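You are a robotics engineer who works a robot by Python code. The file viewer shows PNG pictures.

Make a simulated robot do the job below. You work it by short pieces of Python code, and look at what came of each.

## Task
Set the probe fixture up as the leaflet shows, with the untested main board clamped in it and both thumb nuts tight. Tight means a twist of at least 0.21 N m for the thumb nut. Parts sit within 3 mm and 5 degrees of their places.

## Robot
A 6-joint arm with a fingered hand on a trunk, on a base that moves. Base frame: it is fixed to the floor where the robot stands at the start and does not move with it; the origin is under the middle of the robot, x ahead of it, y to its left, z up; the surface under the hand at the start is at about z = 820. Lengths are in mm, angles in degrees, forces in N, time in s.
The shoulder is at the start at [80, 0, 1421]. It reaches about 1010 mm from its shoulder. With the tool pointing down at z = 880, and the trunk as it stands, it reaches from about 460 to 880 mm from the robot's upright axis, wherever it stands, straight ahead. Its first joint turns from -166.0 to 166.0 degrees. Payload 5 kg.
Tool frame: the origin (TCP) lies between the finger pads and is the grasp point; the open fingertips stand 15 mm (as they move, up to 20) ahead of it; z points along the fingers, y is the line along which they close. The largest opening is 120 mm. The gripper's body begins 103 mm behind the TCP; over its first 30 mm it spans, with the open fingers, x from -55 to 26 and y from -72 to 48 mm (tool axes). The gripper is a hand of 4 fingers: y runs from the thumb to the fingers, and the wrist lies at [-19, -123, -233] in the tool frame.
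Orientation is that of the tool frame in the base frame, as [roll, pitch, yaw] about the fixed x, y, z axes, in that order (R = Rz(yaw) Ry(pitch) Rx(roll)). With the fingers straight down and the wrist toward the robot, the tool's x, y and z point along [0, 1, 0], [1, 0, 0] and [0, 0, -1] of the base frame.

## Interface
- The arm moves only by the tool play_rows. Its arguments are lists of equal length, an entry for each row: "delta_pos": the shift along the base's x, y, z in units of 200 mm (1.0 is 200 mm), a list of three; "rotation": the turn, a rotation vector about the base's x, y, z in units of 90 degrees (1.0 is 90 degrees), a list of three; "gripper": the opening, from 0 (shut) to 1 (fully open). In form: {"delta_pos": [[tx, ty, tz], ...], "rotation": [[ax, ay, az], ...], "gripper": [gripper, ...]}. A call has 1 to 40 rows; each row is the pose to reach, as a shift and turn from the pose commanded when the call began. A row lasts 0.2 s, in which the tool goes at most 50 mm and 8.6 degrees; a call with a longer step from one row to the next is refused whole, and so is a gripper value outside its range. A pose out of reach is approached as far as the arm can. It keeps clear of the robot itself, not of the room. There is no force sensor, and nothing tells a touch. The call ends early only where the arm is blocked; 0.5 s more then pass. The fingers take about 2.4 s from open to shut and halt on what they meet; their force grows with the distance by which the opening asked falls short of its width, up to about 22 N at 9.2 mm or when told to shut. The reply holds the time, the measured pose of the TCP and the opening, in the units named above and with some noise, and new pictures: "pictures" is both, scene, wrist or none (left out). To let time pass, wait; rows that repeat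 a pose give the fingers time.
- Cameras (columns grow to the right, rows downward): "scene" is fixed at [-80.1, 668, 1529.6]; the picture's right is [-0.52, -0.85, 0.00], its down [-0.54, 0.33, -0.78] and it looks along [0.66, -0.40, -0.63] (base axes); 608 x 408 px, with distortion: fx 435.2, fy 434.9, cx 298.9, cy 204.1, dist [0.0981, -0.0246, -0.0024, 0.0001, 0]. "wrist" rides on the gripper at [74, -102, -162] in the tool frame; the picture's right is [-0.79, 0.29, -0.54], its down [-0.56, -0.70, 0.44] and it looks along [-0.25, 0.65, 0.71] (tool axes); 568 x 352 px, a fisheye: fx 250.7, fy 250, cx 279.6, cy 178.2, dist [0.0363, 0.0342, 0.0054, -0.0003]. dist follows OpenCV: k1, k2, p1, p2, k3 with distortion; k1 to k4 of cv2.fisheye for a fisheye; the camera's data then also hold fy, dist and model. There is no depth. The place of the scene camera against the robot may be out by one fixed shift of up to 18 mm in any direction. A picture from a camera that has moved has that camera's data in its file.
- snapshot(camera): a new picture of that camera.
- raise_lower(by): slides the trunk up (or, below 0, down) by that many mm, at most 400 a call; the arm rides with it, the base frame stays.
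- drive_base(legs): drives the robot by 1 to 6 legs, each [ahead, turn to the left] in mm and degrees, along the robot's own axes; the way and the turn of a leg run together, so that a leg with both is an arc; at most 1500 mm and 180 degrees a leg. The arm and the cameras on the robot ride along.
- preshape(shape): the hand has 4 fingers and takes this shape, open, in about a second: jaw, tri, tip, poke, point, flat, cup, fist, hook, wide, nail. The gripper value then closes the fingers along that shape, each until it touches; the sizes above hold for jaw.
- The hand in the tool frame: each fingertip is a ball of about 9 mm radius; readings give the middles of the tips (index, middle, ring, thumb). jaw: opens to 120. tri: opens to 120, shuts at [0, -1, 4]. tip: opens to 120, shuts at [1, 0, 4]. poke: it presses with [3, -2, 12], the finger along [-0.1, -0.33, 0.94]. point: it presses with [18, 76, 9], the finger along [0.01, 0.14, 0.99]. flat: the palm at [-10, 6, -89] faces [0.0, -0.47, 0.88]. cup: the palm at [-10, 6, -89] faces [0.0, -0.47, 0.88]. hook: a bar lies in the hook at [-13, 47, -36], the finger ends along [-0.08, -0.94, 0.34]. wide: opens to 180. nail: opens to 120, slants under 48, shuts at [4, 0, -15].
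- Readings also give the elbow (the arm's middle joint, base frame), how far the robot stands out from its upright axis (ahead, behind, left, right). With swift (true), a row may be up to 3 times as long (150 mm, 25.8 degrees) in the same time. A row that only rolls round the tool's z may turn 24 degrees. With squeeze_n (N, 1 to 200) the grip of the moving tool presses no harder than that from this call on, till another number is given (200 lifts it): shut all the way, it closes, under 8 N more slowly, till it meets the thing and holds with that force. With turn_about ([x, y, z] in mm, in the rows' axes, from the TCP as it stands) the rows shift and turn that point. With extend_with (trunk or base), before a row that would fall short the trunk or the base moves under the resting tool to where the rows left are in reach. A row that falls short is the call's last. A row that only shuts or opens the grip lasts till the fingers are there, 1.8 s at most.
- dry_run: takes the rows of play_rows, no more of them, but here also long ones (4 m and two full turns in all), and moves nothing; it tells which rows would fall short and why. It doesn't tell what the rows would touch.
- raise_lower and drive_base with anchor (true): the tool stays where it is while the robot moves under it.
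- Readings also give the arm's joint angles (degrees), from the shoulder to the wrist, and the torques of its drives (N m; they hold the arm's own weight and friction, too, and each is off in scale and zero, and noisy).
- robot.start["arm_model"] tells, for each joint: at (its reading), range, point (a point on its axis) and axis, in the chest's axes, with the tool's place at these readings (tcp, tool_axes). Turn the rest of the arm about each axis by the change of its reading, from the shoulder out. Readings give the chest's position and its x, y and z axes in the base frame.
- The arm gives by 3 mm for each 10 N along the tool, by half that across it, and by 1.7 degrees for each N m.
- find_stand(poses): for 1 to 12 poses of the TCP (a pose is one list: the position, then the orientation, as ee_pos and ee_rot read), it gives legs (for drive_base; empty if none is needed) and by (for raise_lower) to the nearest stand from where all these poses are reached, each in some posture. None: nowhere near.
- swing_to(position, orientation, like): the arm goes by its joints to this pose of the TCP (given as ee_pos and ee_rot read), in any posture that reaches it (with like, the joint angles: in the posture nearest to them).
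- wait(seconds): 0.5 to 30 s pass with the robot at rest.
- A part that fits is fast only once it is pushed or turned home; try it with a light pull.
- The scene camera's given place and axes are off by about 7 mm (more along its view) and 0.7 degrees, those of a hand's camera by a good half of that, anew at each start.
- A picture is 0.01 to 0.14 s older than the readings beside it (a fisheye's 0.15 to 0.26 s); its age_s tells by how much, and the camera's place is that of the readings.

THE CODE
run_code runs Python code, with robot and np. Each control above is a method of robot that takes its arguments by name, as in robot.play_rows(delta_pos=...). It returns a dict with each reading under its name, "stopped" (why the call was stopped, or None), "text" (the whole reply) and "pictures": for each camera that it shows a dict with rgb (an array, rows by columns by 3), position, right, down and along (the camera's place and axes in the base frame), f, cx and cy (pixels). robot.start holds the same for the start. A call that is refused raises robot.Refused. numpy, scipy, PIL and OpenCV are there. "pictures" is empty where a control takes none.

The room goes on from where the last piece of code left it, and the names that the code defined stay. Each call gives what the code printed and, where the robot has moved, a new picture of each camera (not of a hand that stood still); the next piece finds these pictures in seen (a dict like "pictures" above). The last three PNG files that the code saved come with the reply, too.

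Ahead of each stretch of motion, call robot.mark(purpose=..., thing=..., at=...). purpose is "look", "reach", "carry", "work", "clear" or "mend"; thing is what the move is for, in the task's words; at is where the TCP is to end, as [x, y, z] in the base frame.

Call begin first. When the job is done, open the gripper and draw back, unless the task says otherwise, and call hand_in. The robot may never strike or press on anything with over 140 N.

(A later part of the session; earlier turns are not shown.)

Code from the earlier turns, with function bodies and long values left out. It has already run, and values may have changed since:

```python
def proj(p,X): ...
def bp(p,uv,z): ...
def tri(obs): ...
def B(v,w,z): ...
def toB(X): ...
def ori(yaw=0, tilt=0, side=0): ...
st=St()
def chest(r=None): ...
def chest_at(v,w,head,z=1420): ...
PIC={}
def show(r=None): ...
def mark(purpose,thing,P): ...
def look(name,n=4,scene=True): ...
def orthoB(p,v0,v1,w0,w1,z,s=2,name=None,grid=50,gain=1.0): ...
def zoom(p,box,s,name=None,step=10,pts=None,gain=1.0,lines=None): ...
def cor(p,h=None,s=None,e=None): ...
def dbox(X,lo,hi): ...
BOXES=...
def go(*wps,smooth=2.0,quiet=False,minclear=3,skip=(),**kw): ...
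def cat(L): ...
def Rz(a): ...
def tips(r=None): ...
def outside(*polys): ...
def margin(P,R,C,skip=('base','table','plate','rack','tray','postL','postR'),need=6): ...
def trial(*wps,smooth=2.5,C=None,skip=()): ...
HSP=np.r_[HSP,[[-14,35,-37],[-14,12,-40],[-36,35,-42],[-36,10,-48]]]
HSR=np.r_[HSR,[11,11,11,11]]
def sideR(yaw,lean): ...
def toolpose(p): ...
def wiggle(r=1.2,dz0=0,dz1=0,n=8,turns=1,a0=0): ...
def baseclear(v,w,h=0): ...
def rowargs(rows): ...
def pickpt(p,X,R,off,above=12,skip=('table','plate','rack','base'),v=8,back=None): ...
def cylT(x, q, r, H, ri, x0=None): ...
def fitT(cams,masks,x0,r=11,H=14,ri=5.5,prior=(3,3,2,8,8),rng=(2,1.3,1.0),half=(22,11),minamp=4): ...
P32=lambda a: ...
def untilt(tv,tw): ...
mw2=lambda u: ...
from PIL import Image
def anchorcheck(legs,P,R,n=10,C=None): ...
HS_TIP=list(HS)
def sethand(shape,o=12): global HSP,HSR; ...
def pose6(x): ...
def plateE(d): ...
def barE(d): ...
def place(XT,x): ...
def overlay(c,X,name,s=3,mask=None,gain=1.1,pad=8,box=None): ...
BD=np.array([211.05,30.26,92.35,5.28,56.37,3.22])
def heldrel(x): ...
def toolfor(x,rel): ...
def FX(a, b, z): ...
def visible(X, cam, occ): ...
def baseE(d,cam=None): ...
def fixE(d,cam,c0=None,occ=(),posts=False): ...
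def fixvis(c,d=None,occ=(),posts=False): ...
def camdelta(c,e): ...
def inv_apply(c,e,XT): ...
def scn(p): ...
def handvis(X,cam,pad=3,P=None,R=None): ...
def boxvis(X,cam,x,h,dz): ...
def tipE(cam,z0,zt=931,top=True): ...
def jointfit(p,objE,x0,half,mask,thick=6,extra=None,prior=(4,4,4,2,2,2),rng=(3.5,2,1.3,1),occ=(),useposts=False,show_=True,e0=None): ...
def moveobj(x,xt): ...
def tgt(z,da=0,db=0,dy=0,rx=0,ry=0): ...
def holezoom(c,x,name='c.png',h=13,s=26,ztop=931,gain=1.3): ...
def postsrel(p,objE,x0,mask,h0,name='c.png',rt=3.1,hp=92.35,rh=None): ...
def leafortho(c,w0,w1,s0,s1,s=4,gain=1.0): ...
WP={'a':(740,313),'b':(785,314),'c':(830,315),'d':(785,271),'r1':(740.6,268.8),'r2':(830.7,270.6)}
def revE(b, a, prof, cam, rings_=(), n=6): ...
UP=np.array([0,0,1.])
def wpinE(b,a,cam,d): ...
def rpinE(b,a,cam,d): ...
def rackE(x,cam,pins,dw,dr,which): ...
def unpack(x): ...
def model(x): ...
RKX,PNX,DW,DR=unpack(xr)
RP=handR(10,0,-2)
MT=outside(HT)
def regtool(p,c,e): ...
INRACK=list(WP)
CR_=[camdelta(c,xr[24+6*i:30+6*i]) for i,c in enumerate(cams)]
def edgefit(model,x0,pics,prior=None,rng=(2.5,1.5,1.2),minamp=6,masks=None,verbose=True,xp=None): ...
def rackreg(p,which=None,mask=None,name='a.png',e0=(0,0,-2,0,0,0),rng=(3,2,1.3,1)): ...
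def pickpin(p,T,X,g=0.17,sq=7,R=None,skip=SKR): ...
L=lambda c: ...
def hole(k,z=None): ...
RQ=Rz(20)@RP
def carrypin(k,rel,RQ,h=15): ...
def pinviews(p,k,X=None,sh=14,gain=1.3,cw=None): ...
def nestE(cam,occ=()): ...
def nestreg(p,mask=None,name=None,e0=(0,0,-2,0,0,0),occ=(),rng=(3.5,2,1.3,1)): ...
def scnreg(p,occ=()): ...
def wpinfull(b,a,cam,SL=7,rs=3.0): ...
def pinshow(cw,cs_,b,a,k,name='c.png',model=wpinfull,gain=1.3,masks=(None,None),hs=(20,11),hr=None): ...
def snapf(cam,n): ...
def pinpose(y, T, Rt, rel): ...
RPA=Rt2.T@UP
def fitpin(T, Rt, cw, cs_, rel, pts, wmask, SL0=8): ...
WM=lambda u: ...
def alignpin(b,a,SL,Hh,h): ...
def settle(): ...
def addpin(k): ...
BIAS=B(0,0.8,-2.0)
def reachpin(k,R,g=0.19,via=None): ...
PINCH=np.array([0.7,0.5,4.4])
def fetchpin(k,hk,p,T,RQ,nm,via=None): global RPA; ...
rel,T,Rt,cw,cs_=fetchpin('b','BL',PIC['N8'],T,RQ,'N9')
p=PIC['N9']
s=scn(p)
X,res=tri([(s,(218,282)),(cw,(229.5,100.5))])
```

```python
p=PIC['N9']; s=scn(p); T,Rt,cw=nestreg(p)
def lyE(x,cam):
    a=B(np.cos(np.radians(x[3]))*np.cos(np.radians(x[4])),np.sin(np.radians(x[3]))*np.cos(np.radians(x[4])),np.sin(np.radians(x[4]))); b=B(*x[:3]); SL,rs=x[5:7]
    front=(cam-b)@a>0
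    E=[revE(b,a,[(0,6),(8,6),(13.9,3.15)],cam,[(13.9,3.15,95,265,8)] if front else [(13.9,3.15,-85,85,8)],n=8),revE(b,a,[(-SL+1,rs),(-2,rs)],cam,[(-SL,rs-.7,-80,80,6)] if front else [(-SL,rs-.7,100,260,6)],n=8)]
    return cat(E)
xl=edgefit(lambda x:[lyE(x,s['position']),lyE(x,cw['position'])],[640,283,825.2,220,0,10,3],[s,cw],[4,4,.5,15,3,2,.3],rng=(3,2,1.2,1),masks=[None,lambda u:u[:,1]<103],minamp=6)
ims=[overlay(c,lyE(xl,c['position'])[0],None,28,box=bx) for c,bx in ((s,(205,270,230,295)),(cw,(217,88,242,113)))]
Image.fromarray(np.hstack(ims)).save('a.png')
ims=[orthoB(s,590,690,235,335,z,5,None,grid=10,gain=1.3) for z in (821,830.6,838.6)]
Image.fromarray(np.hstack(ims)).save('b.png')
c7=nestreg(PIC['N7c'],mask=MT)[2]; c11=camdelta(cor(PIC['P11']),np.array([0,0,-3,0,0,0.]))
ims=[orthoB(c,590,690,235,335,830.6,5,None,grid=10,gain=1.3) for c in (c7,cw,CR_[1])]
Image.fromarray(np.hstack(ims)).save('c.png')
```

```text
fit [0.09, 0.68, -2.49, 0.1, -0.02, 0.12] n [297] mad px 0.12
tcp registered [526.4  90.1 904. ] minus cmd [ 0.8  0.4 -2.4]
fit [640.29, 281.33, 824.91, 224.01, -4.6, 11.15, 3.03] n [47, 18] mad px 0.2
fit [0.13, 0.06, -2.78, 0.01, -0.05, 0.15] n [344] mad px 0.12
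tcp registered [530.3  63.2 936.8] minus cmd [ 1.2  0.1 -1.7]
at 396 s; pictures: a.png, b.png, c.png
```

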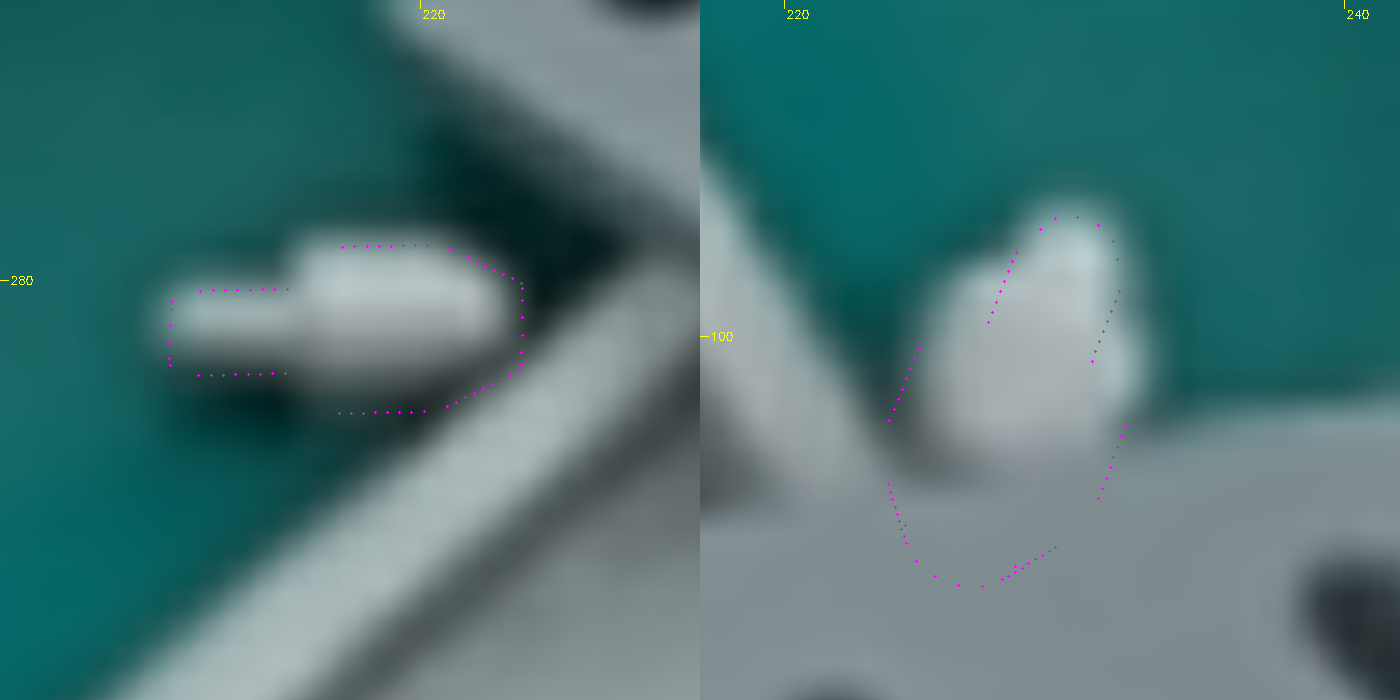

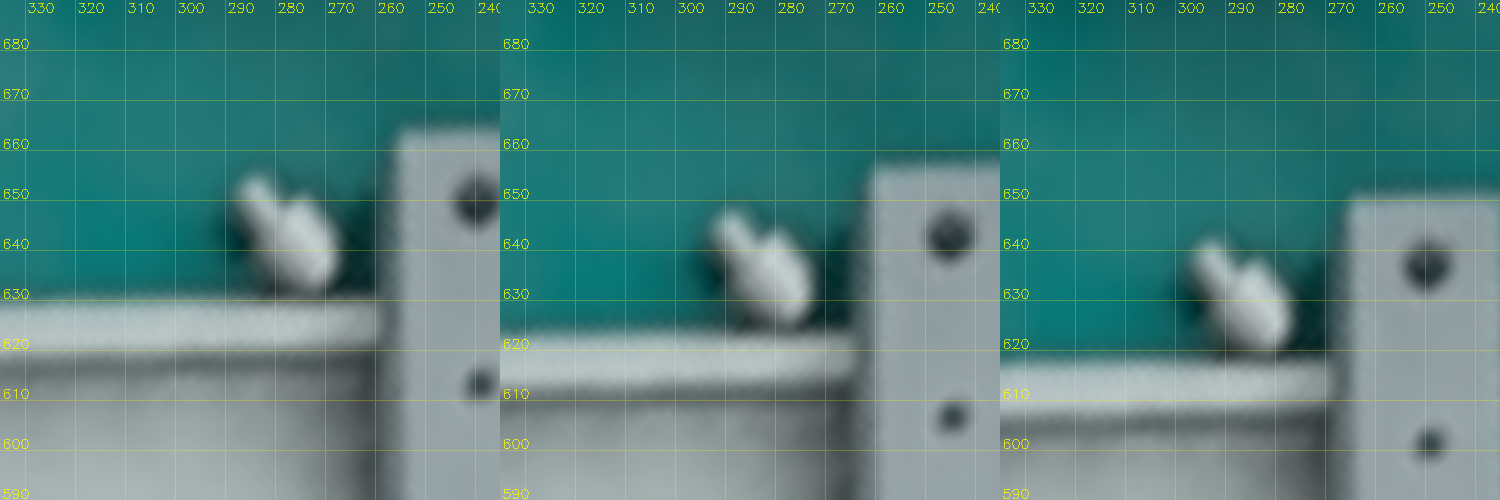

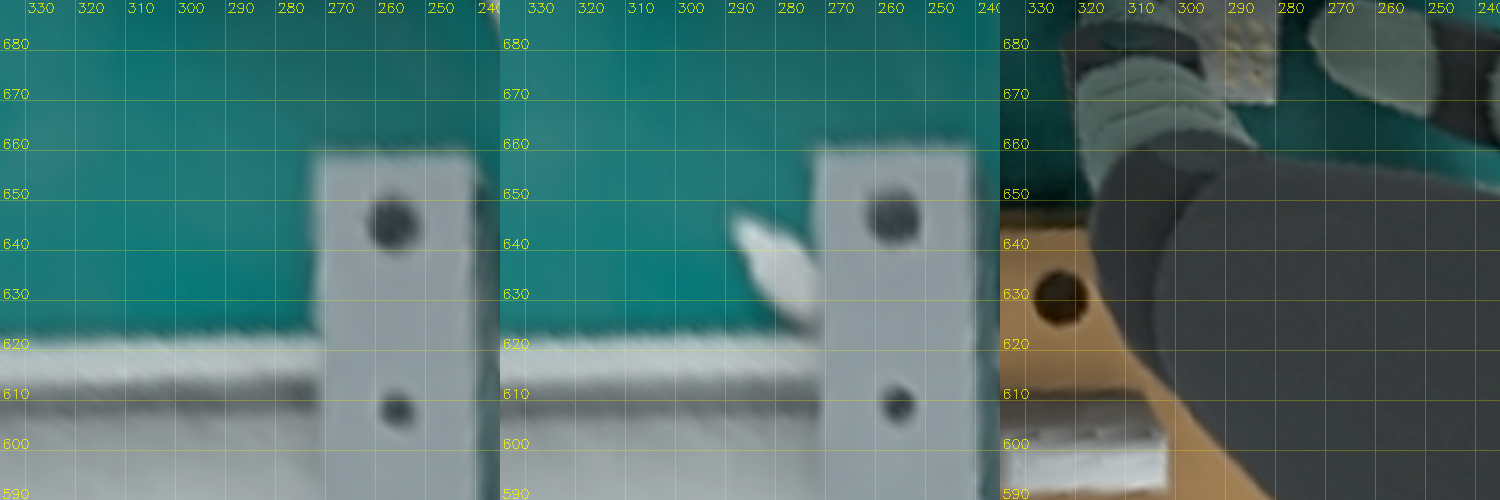

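```python
sethand('tip',12); C=chest()
SK=('table','rack','plate','base','nest')
print('shank',margin(B(646,286,835),ori(-48),C,SK+('bar',)))
for nm,l in (('pick-40',-40),('pick-45',-45),('pick+50',50),('pick+45',45)):
    print(nm,[(y,round(margin(B(680,350,833),sideR(y,l),C,SK,need=3)[0])) for y in range(-90,181,15)])
for hk in ('BL','FL','FR'):
  for nm,l in (('place+50',50),('place+45',45),('place-40',-40)):
    print(hk,nm,[(y,round(min(margin(hole(hk)+[0,0,h],sideR(y,l),C,SK,need=3)[0] for h in (14,35)))) for y in range(-90,136,15)])
```

```text
shank (np.float64(24.305150004659794), array([ 28.8,  26.5,   0. ,  77.1, -35. , -90.7,  68. ]))
pick-40 [(-90, 19), (-75, 26), (-60, 27), (-45, 24), (-30, 23), (-15, 26), (0, 0), (15, -9), (30, -29), (45, -14), (60, -60), (75, -102), (90, -139), (105, -169), (120, -192), (135, -209), (150, -214), (165, -207), (180, -187)]
pick-45 [(-90, 19), (-75, 26), (-60, 25), (-45, 22), (-30, 22), (-15, 25), (0, -3), (15, -20), (30, -39), (45, -30), (60, -77), (75, -120), (90, -158), (105, -187), (120, -214), (135, -230), (150, -233), (165, -223), (180, -201)]
pick+50 [(-90, -212), (-75, -190), (-60, -157), (-45, -123), (-30, -83), (-15, -39), (0, 5), (15, 18), (30, 25), (45, 28), (60, 24), (75, 23), (90, 25), (105, 29), (120, 23), (135, -7), (150, -17), (165, -57), (180, -98)]
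pick+45 [(-90, -190), (-75, -167), (-60, -137), (-45, -104), (-30, -65), (-15, -22), (0, 10), (15, 20), (30, 27), (45, 29), (60, 26), (75, 25), (90, 27), (105, 28), (120, 22), (135, -8), (150, -12), (165, -59), (180, -93)]
BL place+50 [(-90, -19), (-75, -14), (-60, -7), (-45, 2), (-30, 11), (-15, -2), (0, -9), (15, 6), (30, -6), (45, -8), (60, -5), (75, -2), (90, 0), (105, -4), (120, -4), (135, -9)]
BL place+45 [(-90, -19), (-75, -14), (-60, -7), (-45, 2), (-30, 11), (-15, 19), (0, -3), (15, 6), (30, 2), (45, -1), (60, -1), (75, 0), (90, 12), (105, -3), (120, -3), (135, -10)]
BL place-40 [(-90, 0), (-75, -2), (-60, -2), (-45, 0), (-30, -4), (-15, 10), (0, 17), (15, 16), (30, 8), (45, 0), (60, -7), (75, -11), (90, -13), (105, -13), (120, -19), (135, -16)]
FL place+50 [(-90, -27), (-75, -20), (-60, -12), (-45, -4), (-30, -1), (-15, -8), (0, -3), (15, -6), (30, -10), (45, -13), (60, -11), (75, -6), (90, 1), (105, 8), (120, -4), (135, -14)]
FL place+45 [(-90, -26), (-75, -19), (-60, -11), (-45, -3), (-30, 7), (-15, -1), (0, 3), (15, -4), (30, -9), (45, -11), (60, -9), (75, -4), (90, 3), (105, 5), (120, -6), (135, -16)]
FL place-40 [(-90, -5), (-75, -11), (-60, -13), (-45, -11), (-30, -6), (-15, 1), (0, 0), (15, -2), (30, 2), (45, -7), (60, -14), (75, -20), (90, -25), (105, -29), (120, -33), (135, -36)]
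FR place+50 [(-90, -24), (-75, -17), (-60, -9), (-45, 1), (-30, 11), (-15, 8), (0, 1), (15, -6), (30, -11), (45, -12), (60, -9), (75, -3), (90, 4), (105, 4), (120, -8), (135, -17)]
FR place+45 [(-90, -23), (-75, -16), (-60, -8), (-45, 2), (-30, 11), (-15, 8), (0, 1), (15, -5), (30, -9), (45, -9), (60, -6), (75, 0), (90, 6), (105, 2), (120, -9), (135, -19)]
FR place-40 [(-90, -6), (-75, -11), (-60, -12), (-45, -8), (-30, -2), (-15, -5), (0, -15), (15, -9), (30, -3), (45, -9), (60, -15), (75, -21), (90, -26), (105, -30), (120, -33), (135, -36)]
at 396 s; pictures: none, as the robot has not moved
```

```python
BOXES['plate']=([436,228,820],[623,378,831])
RN=ori(-46)
mark('mend','white locating pin',B(646,286,826))
go(dict(P=st.P+[0,0,35],v=22),dict(P=B(560,160,975),R=ori(10),g=0.3,v=32),smooth=2,quiet=True); show()
r=robot.preshape(shape='nail'); st.r=r; st.g=1.0; print(r['fingertips'],r['gripper_width'])
sethand('tip',50)
go(dict(P=B(615,255,945),R=ori(-28),g=0.45),dict(P=B(646,286,895),R=RN,g=0.2,v=25),dict(P=B(646,286,862),g=0.135,v=14),smooth=2.5,skip=('table',)); settle()
print(st.r['fingertips'],st.r['gripper_width'])
p=look('M1',6); s=scn(p)
zoom(cor(p),(200,150,360,310),6,'a.png',gain=1.3)
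zoom(s,(180,215,260,300),12,'b.png',gain=1.3);
```

```text
t 398.0 bench [560.9 160.5 974.7] err [ 0.9  0.5 -0.3] [-0.2 -0.  -0. ] w 7.8 q [55.1, 14.2, 0.0, 122.5, 7.0, -100.1, -8.3] stopped None
[[-0.9, 67.0, 3.9], [-11.2, -3.5, -54.9], [-33.0, -8.7, -65.1], [-0.4, -68.6, 3.1]] 114.2
rows 13 ik err 0 joint margin 15.3 max dq 9.0 q end [ 29.   26.6   0.   81.5 -34.6 -93.2  63.7] 
  near: {'leaf': (24.1, 32, 12), 'rack': (29.4, 22, 12), 'plate': (16.0, 19, 12), 'bar': (13.7, 20, 12)}
t 402.1 bench [646.5 288.  862.7] err [0.5 2.  0.7] [-0.2  0.2  0.2] w 19.8 q [28.9, 26.8, 0.0, 81.3, -34.7, -93.3, 63.6] stopped None
[[4.8, 16.4, -14.7], [-11.0, -4.1, -56.1], [-33.6, -7.8, -66.0], [3.7, -18.4, -15.5]] 16.0
at 403 s; pictures: scene, wrist, a.png, b.png
```

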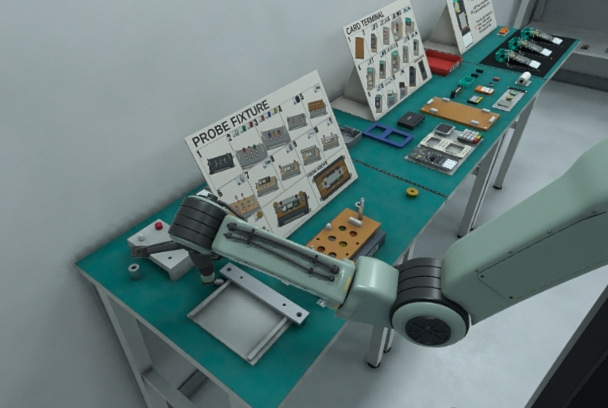

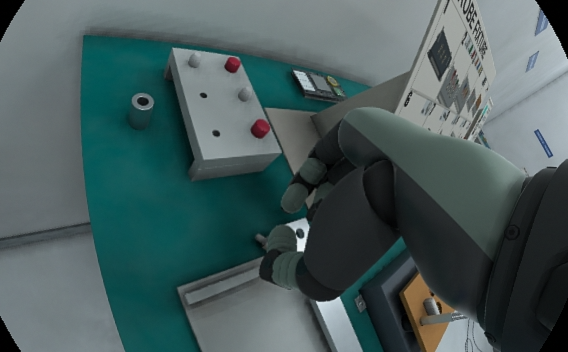

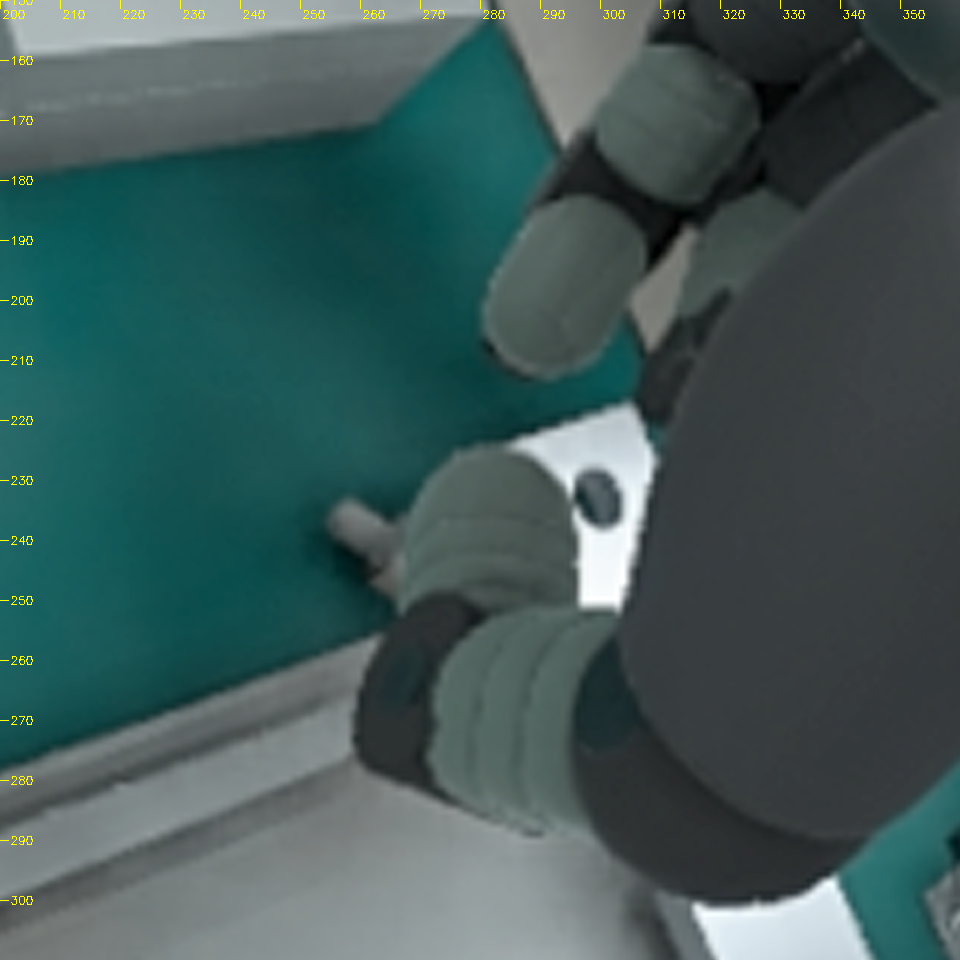

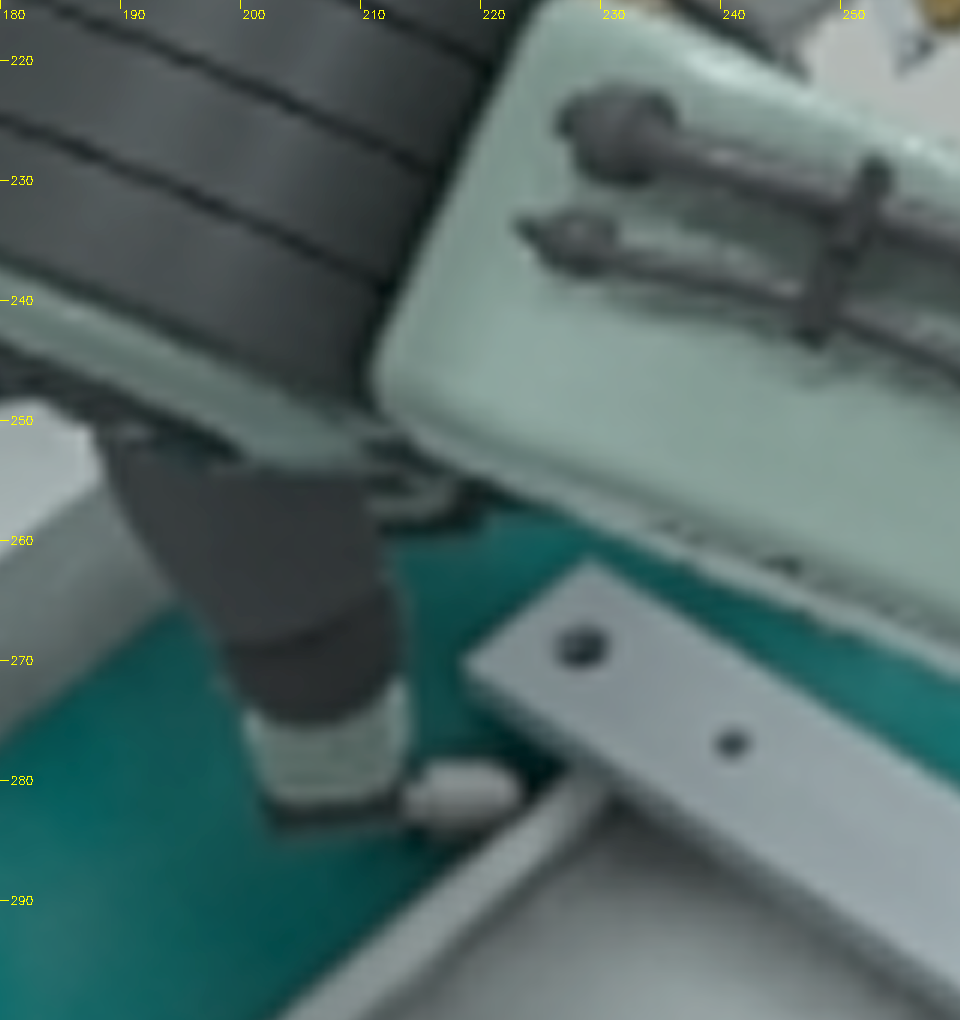

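```python
def sethand(shape,o=12):
    global HSP,HSR
    if shape=='tip':
        d=max(0,o-14)/2; L=[]
        for i,(c_,r_) in enumerate(HS_TIP):
            k=[1,1,.85,.85,.45,.5,.1,.2][i] if i<8 else 0
            L.append(((c_[0],c_[1]+np.sign(c_[1])*d*k,c_[2]),r_))
    elif shape=='nail':
        h=o/2+9; L=[((4,-h,-15),10),((4,h,-15),10),((3,-h-20,-24),12),((3,h+18,-25),10.5),((1,-h-24,-55),15.5),((2,h+28,-45),12)]+HS_TIP[6:]
    else:
        h=o/2+9; L=[((0,-h,5),10),((8,h,6),10),((0,-h-6,-17),12),((0,-0.5*h-30,-55),15.5),((-2,-38,-78),18)]
        for x_,dz in ((8,0),(-14,0),(-36,-5)): L+=[((x_,h,6+dz),10),((x_,h+8,-15+dz),11),((x_,0.55*h+36,-45+dz),12),((x_,48,-72),13)]
        L+=HS_TIP[14:]
    HSP=np.array([a for a,b in L],float); HSR=np.array([b for a,b in L],float)
sethand('nail',16)
p=PIC['M1']; T,Rt,cw=rackreg(p,mask=outside(np.array([(255,275),(262,245),(275,200),(300,150),(345,105),(568,120),(568,352),(280,352)])),name=None)
def circ(c,X,r):
    d=X-c['position']; d/=np.linalg.norm(d); e1=np.cross(d,[0,0,1.]); e1/=np.linalg.norm(e1); e2=np.cross(d,e1)
    return proj(c,X+r*np.array([np.cos(t)*e1+np.sin(t)*e2 for t in np.linspace(0,6.283,40)]))
zoom(cw,(200,110,400,320),5,'a.png',gain=1.3,lines=[(circ(cw,T+Rt@a,b),(255,255,0)) for a,b in zip(HSP[:8],HSR[:8])])
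s=scn(p)
print('table front',[toB(bp(s,u,819))[:2].round() for u in [(300,362),(400,248),(262,404)]],'left',[toB(bp(s,u,819))[:2].round() for u in [(80,264),(170,340),(245,405)]])
print([ (k,(T+Rt@a).round()) for k,a in zip('ti',HSP[:2])][0])
NP=np.array([4,0,-8.])
def tableclear(P,R):
    X=toB(P+HSP@R.T); return round(float((dbox(X,[418,-2000,780],[940,412,819])-HSR).min()),1)
def horiz(h,lean=90): return sideR(h+90,lean)
for hk in ('FL','FR'):
  for (v,w,hd) in ((-4,70,53),(-100,-55,53),(-160,-135,53)):
    for z in (1200,1372,1500):
        C=chest_at(v,w,hd,z); o=[]
        for h in (-50,-30,-15,0,15,28):
            R=horiz(h); m=[]
            for dz in (12,35):
                P=hole(hk)+[0,0,dz]-R@NP; m.append(margin(P,R,C,('table','nest','plate'),need=2)[0])
            o.append((h,round(min(m)),round(tableclear(P-[0,0,23],R))))
        print(hk,v,w,z,o)
```

```text
fit [-0.6, 1.24, -0.99, 0.05, 0.18, -0.08] n [351] mad px 0.12
tcp registered [646.2 286.6 861. ] minus cmd [ 0.2  0.6 -1. ]
table front [array([398., 311.]), array([396., -48.]), array([400., 406.])] left [array([906., 422.]), array([610., 424.]), array([420., 424.])]
('t', array([496., 501., 876.]))
FL -4 70 1200 [(-50, -17, 43), (-30, -20, 53), (-15, -14, 55), (0, -5, 54), (15, 5, 53), (28, 8, 38)]
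FL -4 70 1372 [(-50, -17, 43), (-30, -20, 53), (-15, -15, 55), (0, -7, 54), (15, 2, 53), (28, 6, 38)]
FL -4 70 1500 [(-50, -11, 43), (-30, -13, 53), (-15, -9, 55), (0, -2, 54), (15, 7, 53), (28, 8, 38)]
FL -100 -55 1200 [(-50, -3, 43), (-30, -3, 53), (-15, -4, 55), (0, 0, 54), (15, 7, 53), (28, 15, 38)]
FL -100 -55 1372 [(-50, -3, 43), (-30, -5, 53), (-15, -6, 55), (0, -2, 54), (15, 5, 53), (28, 12, 38)]
FL -100 -55 1500 [(-50, -3, 43), (-30, 0, 53), (-15, -1, 55), (0, 3, 54), (15, 10, 53), (28, 15, 38)]
FL -160 -135 1200 [(-50, -3, 43), (-30, 10, 53), (-15, 7, 55), (0, 8, 54), (15, 14, 53), (28, 17, 38)]
FL -160 -135 1372 [(-50, -3, 43), (-30, 7, 53), (-15, 4, 55), (0, 6, 54), (15, 11, 53), (28, 18, 38)]
FL -160 -135 1500 [(-50, -3, 43), (-30, 13, 53), (-15, 10, 55), (0, 11, 54), (15, 17, 53), (28, 10, 38)]
FR -4 70 1200 [(-50, -18, 43), (-30, -17, 52), (-15, -10, 55), (0, -1, 54), (15, 9, 53), (28, 4, 37)]
FR -4 70 1372 [(-50, -18, 43), (-30, -18, 52), (-15, -12, 55), (0, -3, 54), (15, 6, 53), (28, 2, 37)]
FR -4 70 1500 [(-50, -12, 43), (-30, -11, 52), (-15, -6, 55), (0, 2, 54), (15, 12, 53), (28, 4, 37)]
FR -100 -55 1200 [(-50, 2, 43), (-30, -4, 52), (-15, -4, 55), (0, 1, 54), (15, 9, 53), (28, 17, 37)]
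FR -100 -55 1372 [(-50, 0, 43), (-30, -7, 52), (-15, -6, 55), (0, -1, 54), (15, 7, 53), (28, 15, 37)]
FR -100 -55 1500 [(-50, 5, 43), (-30, -1, 52), (-15, -1, 55), (0, 4, 54), (15, 12, 53), (28, 13, 37)]
FR -160 -135 1200 [(-50, 15, 43), (-30, 7, 52), (-15, 6, 55), (0, 8, 54), (15, 14, 53), (28, 16, 37)]
FR -160 -135 1372 [(-50, 13, 43), (-30, 5, 52), (-15, 3, 55), (0, 6, 54), (15, 12, 53), (28, 19, 37)]
FR -160 -135 1500 [(-50, 15, 43), (-30, 10, 52), (-15, 8, 55), (0, 11, 54), (15, 16, 53), (28, 8, 37)]
at 403 s; pictures: a.png
```

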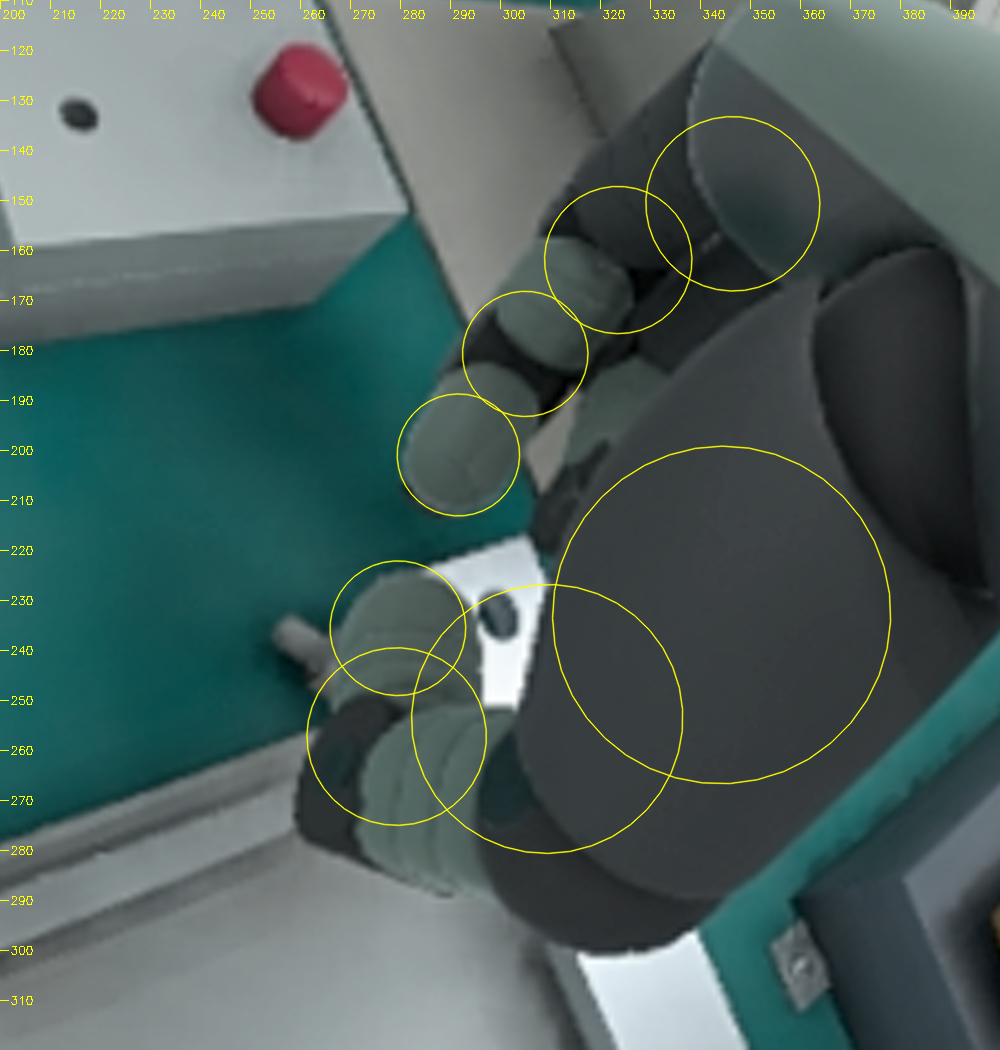

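```python
def lyE(x,cam,SL=10,rs=3):
    a=B(np.cos(np.radians(x[3]))*np.cos(np.radians(x[4])),np.sin(np.radians(x[3]))*np.cos(np.radians(x[4])),np.sin(np.radians(x[4]))); b=B(*x[:3])
    front=(cam-b)@a>0
    E=[revE(b,a,[(0,6),(8,6),(13.9,3.15)],cam,[(13.9,3.15,95,265,8)] if front else [(13.9,3.15,-85,85,8)],n=8),revE(b,a,[(-SL+1,rs),(-2,rs)],cam,[(-SL,rs-.6,-80,80,6)] if front else [(-SL,rs-.6,100,260,8)],n=8)]
    return cat(E)
s9=scn(PIC['N9']); c9=nestreg(PIC['N9'])[2]
xl=edgefit(lambda x:[lyE(x,c['position']) for c in (s9,c9,cw)],[641.1,282.1,825.3,223,0],[s9,c9,cw],[3,3,.7,8,1],rng=(2,1.2,1),masks=[lambda u:u[:,1]<283,lambda u:u[:,1]<102,lambda u:u[:,0]<264.5],minamp=6)
Image.fromarray(np.hstack([overlay(c,lyE(xl,c['position'])[0],None,19,box=bx) for c,bx in ((s9,(205,270,230,295)),(c9,(217,88,242,113)),(cw,(249,228,274,253)))])).save('a.png')
AL=B(np.cos(np.radians(xl[3])),np.sin(np.radians(xl[3])),0); BL_=B(*xl[:3])
RH=ori(xl[3]-180); TH_=np.array([0,-36,3.8])
Xh=BL_+10*AL; Xh[2]=840.2; Gh=Xh-RH@TH_-B(0.2,0.6,-1.3); print(toB(Xh),toB(Gh))
sethand('tip',52)
rows=trial(dict(P=B(650,295,885),R=ori(-30),g=0.3,v=15),dict(P=Gh+[0,0,35],R=RH,g=0.44),dict(P=Gh,v=8),dict(P=Gh-36*AL,v=5),smooth=2,skip=('table',))
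```

```text
fit [0.09, 0.68, -2.49, 0.1, -0.02, 0.12] n [297] mad px 0.12
tcp registered [526.4  90.1 904. ] minus cmd [ 0.8  0.4 -2.4]
fit [640.92, 282.2, 825.49, 223.13, -0.5] n [36, 20, 28] mad px 0.12
[633.6 275.4 840.2] [659.7 299.4 845.3]
rows 26 ik err 0 joint margin 22.4 max dq 8.6 q end [ 44.1  29.4   0.   73.9  20.6 -72.5 -34.6] 
  near: {'leaf': (24.5, 32, 0), 'rack': (-1.9, 22, 21), 'plate': (5.8, 19, 17), 'pin4': (30.9, 30, 20), 'bar': (1.5, 19, 17)}
  q2 min 21.3 q6 min -92.6 q4 min 73.9
at 403 s; pictures: a.png
```

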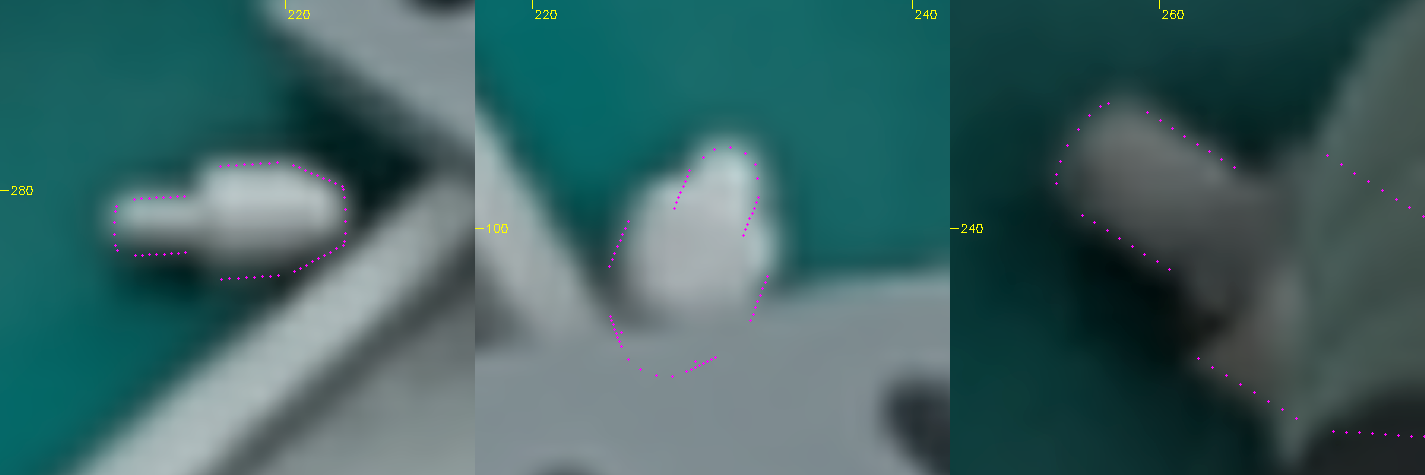

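```python
RH=ori(47); Gh=Xh-RH@TH_-B(0.2,0.6,-1.3)
go(dict(P=B(650,297,888),R=ori(-30),g=0.33,v=15),dict(P=Gh+[0,0,36],R=RH,g=0.44),dict(P=Gh+[0,0,12],v=10),smooth=2,skip=('table',)); settle()
print(st.r['fingertips'])
p=look('M2',6); s=scn(p); c=cor(p); T,Rt=toolpose(p); f=np.array(st.r['fingertips'])
zoom(c,(190,190,340,320),7,'a.png',gain=1.3,lines=[(circ(c,T+Rt@f[3],9),(255,255,0))],pts=proj(c,[BL_+[0,0,1.5],BL_-10*AL+[0,0,1.5]]))
zoom(s,(185,240,250,300),14,'b.png',gain=1.3,lines=[(circ(s,T+Rt@f[i]-[0,0,1.5],9),(255,255,0)) for i in (0,3)]);
```

```text
rows 17 ik err 0 joint margin 22.3 max dq 8.6 q end [ 46.6  26.    0.   81.8  23.3 -78.8 -38.8] 
  near: {'leaf': (24.8, 32, 0), 'rack': (16.5, 22, 16), 'plate': (13.7, 19, 16), 'bar': (6.1, 19, 16)}
t 406.4 bench [658.  303.5 857.3] err [-0.   2.4  0. ] [-0.1 -0.   0.2] w 52.1 q [46.5, 26.0, 0.0, 82.0, 23.2, -79.0, -38.8] stopped None
[[1.9, 35.3, -11.1], [-11.0, -4.1, -56.1], [-33.6, -7.8, -66.0], [2.3, -37.5, -12.8]]
at 407 s; pictures: scene, wrist, a.png, b.png
```

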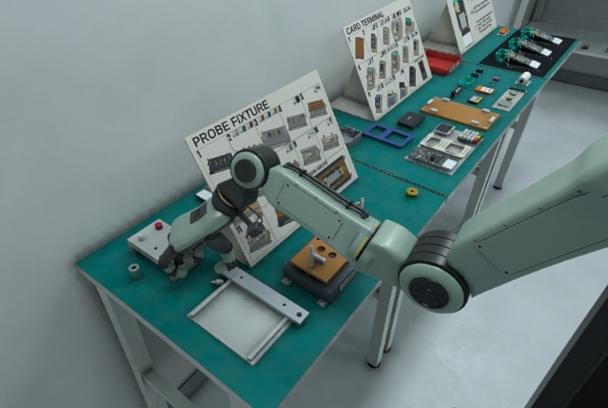

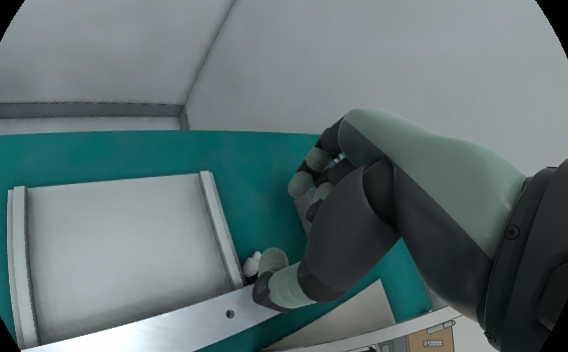

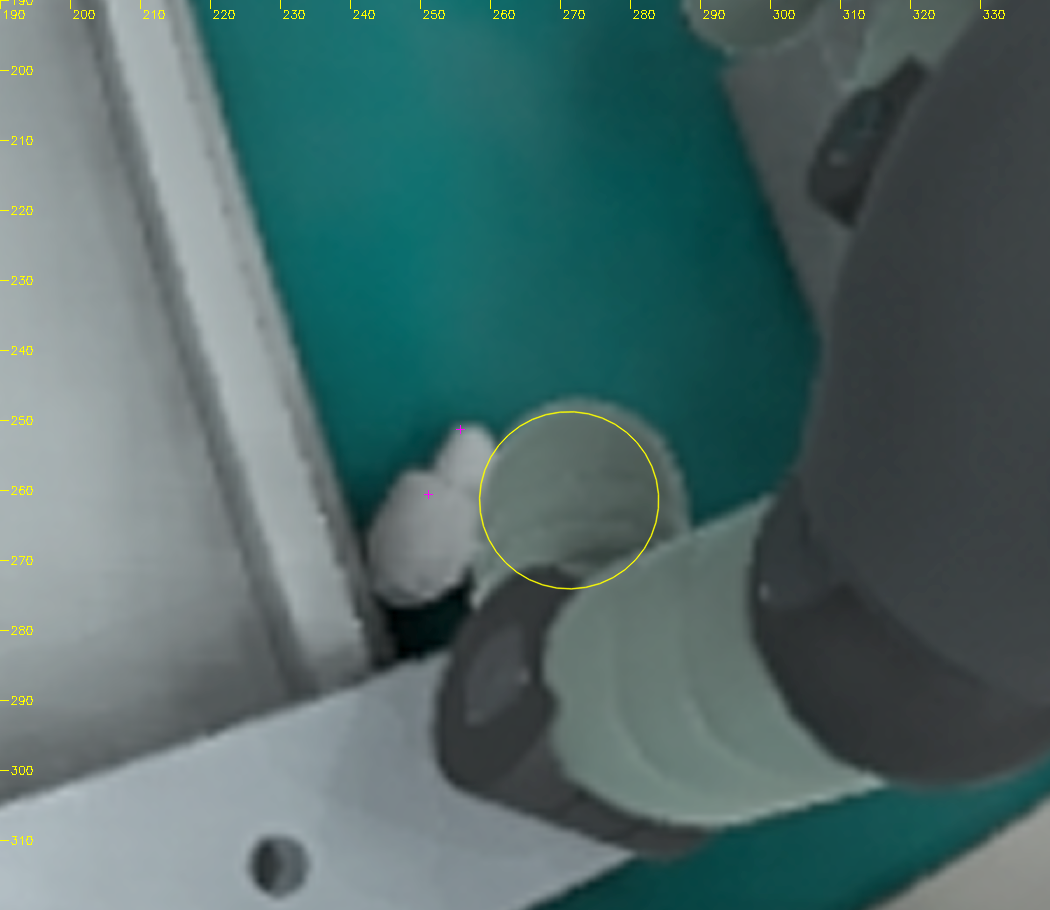

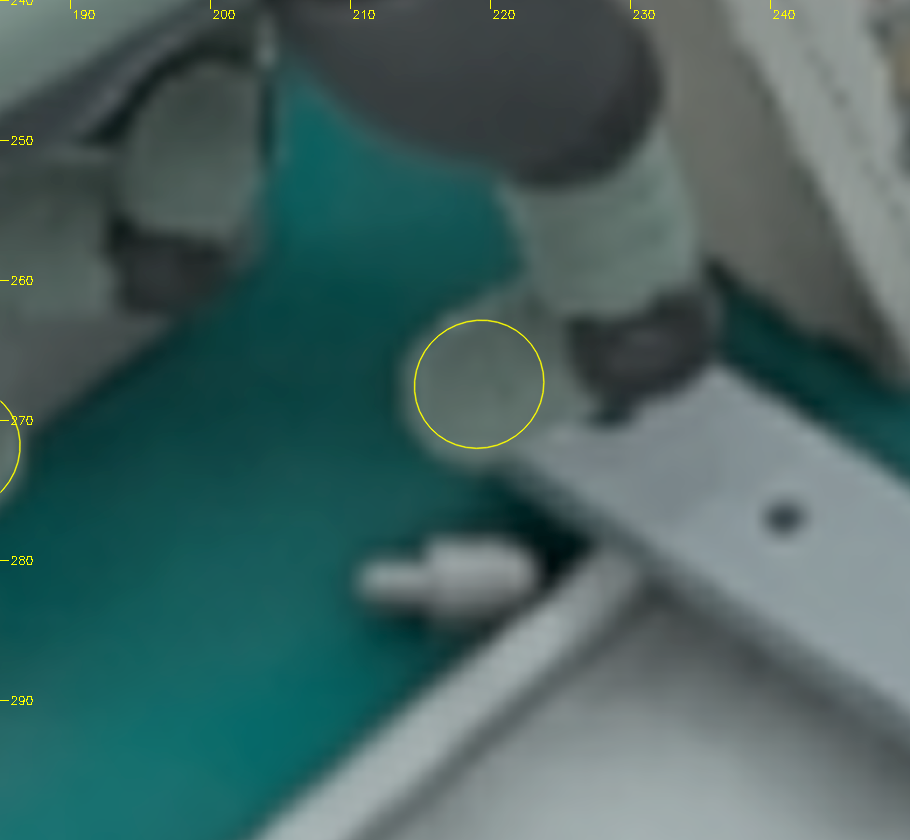

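```python
TH_=np.array([0.5,-61,0.]); Gh=Xh-RH@TH_-B(0.2,0.6,-1.3)
sethand('tip',100)
go(dict(P=Gh+[0,0,17],g=0.85,n=5),smooth=1.3,skip=('table','bar')); settle()
print(st.r['fingertips'])
p=look('M3',6); s=scn(p); c=cor(p); T,Rt=toolpose(p); f=np.array(st.r['fingertips'])
zoom(c,(190,230,340,350),7,'a.png',gain=1.3,lines=[(circ(c,T+Rt@f[3],10.5),(255,255,0))],pts=proj(c,[BL_+[0,0,1.5],BL_-10*AL+[0,0,1.5]]))
zoom(s,(195,245,250,295),16,'b.png',gain=1.3,lines=[(circ(s,T+Rt@f[i]-[0,0,1.5],10.5),(255,255,0)) for i in (0,3)]);
```

```text
rows 7 ik err 0 joint margin 36.4 max dq 0.9 q end [ 45.   28.9   0.   77.1  22.7 -76.6 -38.1] 
  near: {'rack': (5.7, 20, 1), 'plate': (11.4, 19, 0)}
t 408.7 bench [675.7 320.9 857.7] err [ 0.3  1.8 -0.8] [-0.1 -0.   0.2] w 93.4 q [44.9, 28.9, 0.0, 77.2, 22.6, -76.7, -38.2] stopped None
[[-0.3, 59.7, 4.6], [-11.0, -4.1, -56.1], [-33.6, -7.8, -66.0], [-0.4, -60.7, 3.1]]
at 409 s; pictures: scene, wrist, a.png, b.png
```

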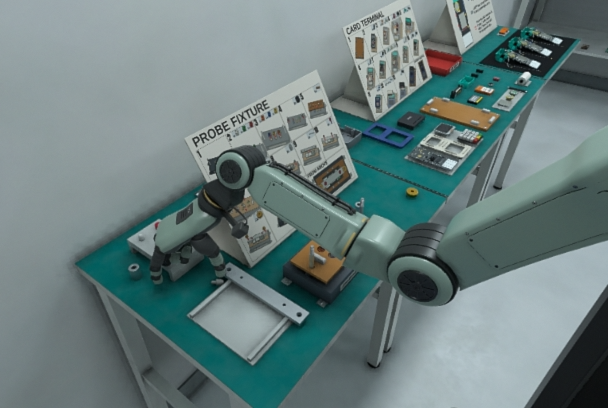

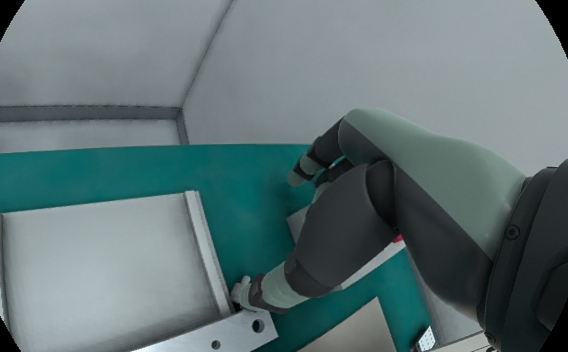

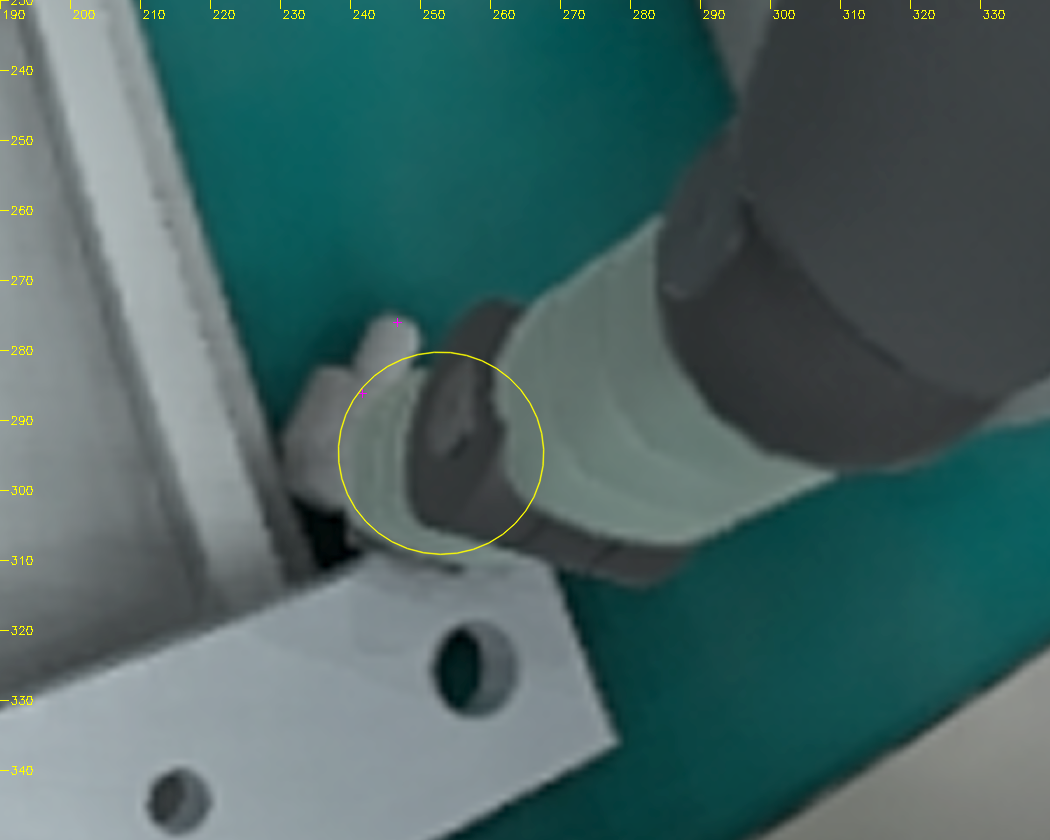

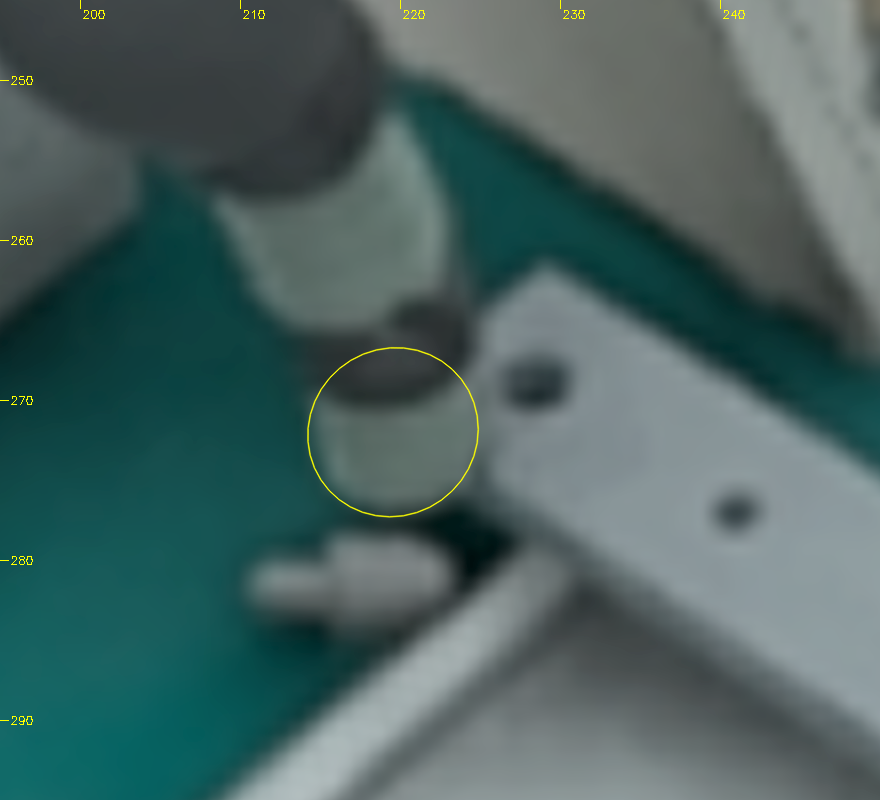

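```python
p=PIC['M3']; c=cor(p)
XB0=[545.3,248.4,838.6,1.1,0,0]
mk=outside(np.array([(237,290),(241,281),(250,280),(256,270),(290,245),(320,190),(568,120),(568,300),(300,300),(288,315),(255,314),(238,306)]))
XT=cat([lyE(xl,c['position']),place(barE(BD),XB0)])
e=edgefit(lambda e:[inv_apply(c,e,XT)],[0,0,-1.5,0,0,0],[c],[1.5,1.5,1.5,.1,.1,.1],rng=(2.5,1.5,1),masks=[mk],minamp=5)
T,Rt=regtool(p,c,e); bias=T-p['cmd'][0]; print('bias',toB(bias))
TH_=np.array([-0.2,-61,3.3])
RH2=ori(45,20)
Xh=BL_+10*AL; Xh[2]=840.6; Gh=Xh-RH2@TH_-bias
w=[dict(P=Gh+[0,0,9]-2*AL,R=RH2,w=5),dict(P=Gh,v=3.5),dict(P=Gh-14*AL,v=4)]
go(*w,smooth=1.2,skip=('table','bar','plate')); settle(); print(st.r['joint torques'],st.r['fingertips'])
p=look('M4',6); s=scn(p); c=cor(p); T,Rt=toolpose(p); f=np.array(st.r['fingertips'])
zoom(c,(190,230,340,350),7,'a.png',gain=1.3)
zoom(s,(190,245,245,295),16,'b.png',gain=1.3);
```

```text
fit [0.87, 0.85, -2.29, -0.03, 0.02, 0.1] n [104] mad px 0.12
bias [ 0.5  1.5 -2.4]
rows 12 ik err 0 joint margin 39.6 max dq 4.0 q end [ 49.1  20.1   0.   83.   39.  -60.4 -47. ] 
  near: {'leaf': (33.1, 36, 8), 'rack': (14.5, 20, 1)}
t 412.0 bench [682.4 323.2 867.6] err [-0.6 -0.1  0.7] [-0.1  0.  -0.1] w 101.1 q [49.0, 20.2, 0.0, 83.2, 38.6, -60.4, -46.6] stopped None
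[1.4, 21.07, 0.71, 9.42, 0.92, 1.18, -0.06] [[-0.3, 59.7, 4.6], [-11.0, -4.1, -56.1], [-33.6, -7.8, -66.0], [-0.4, -60.7, 3.1]]
at 413 s; pictures: scene, wrist, a.png, b.png
```

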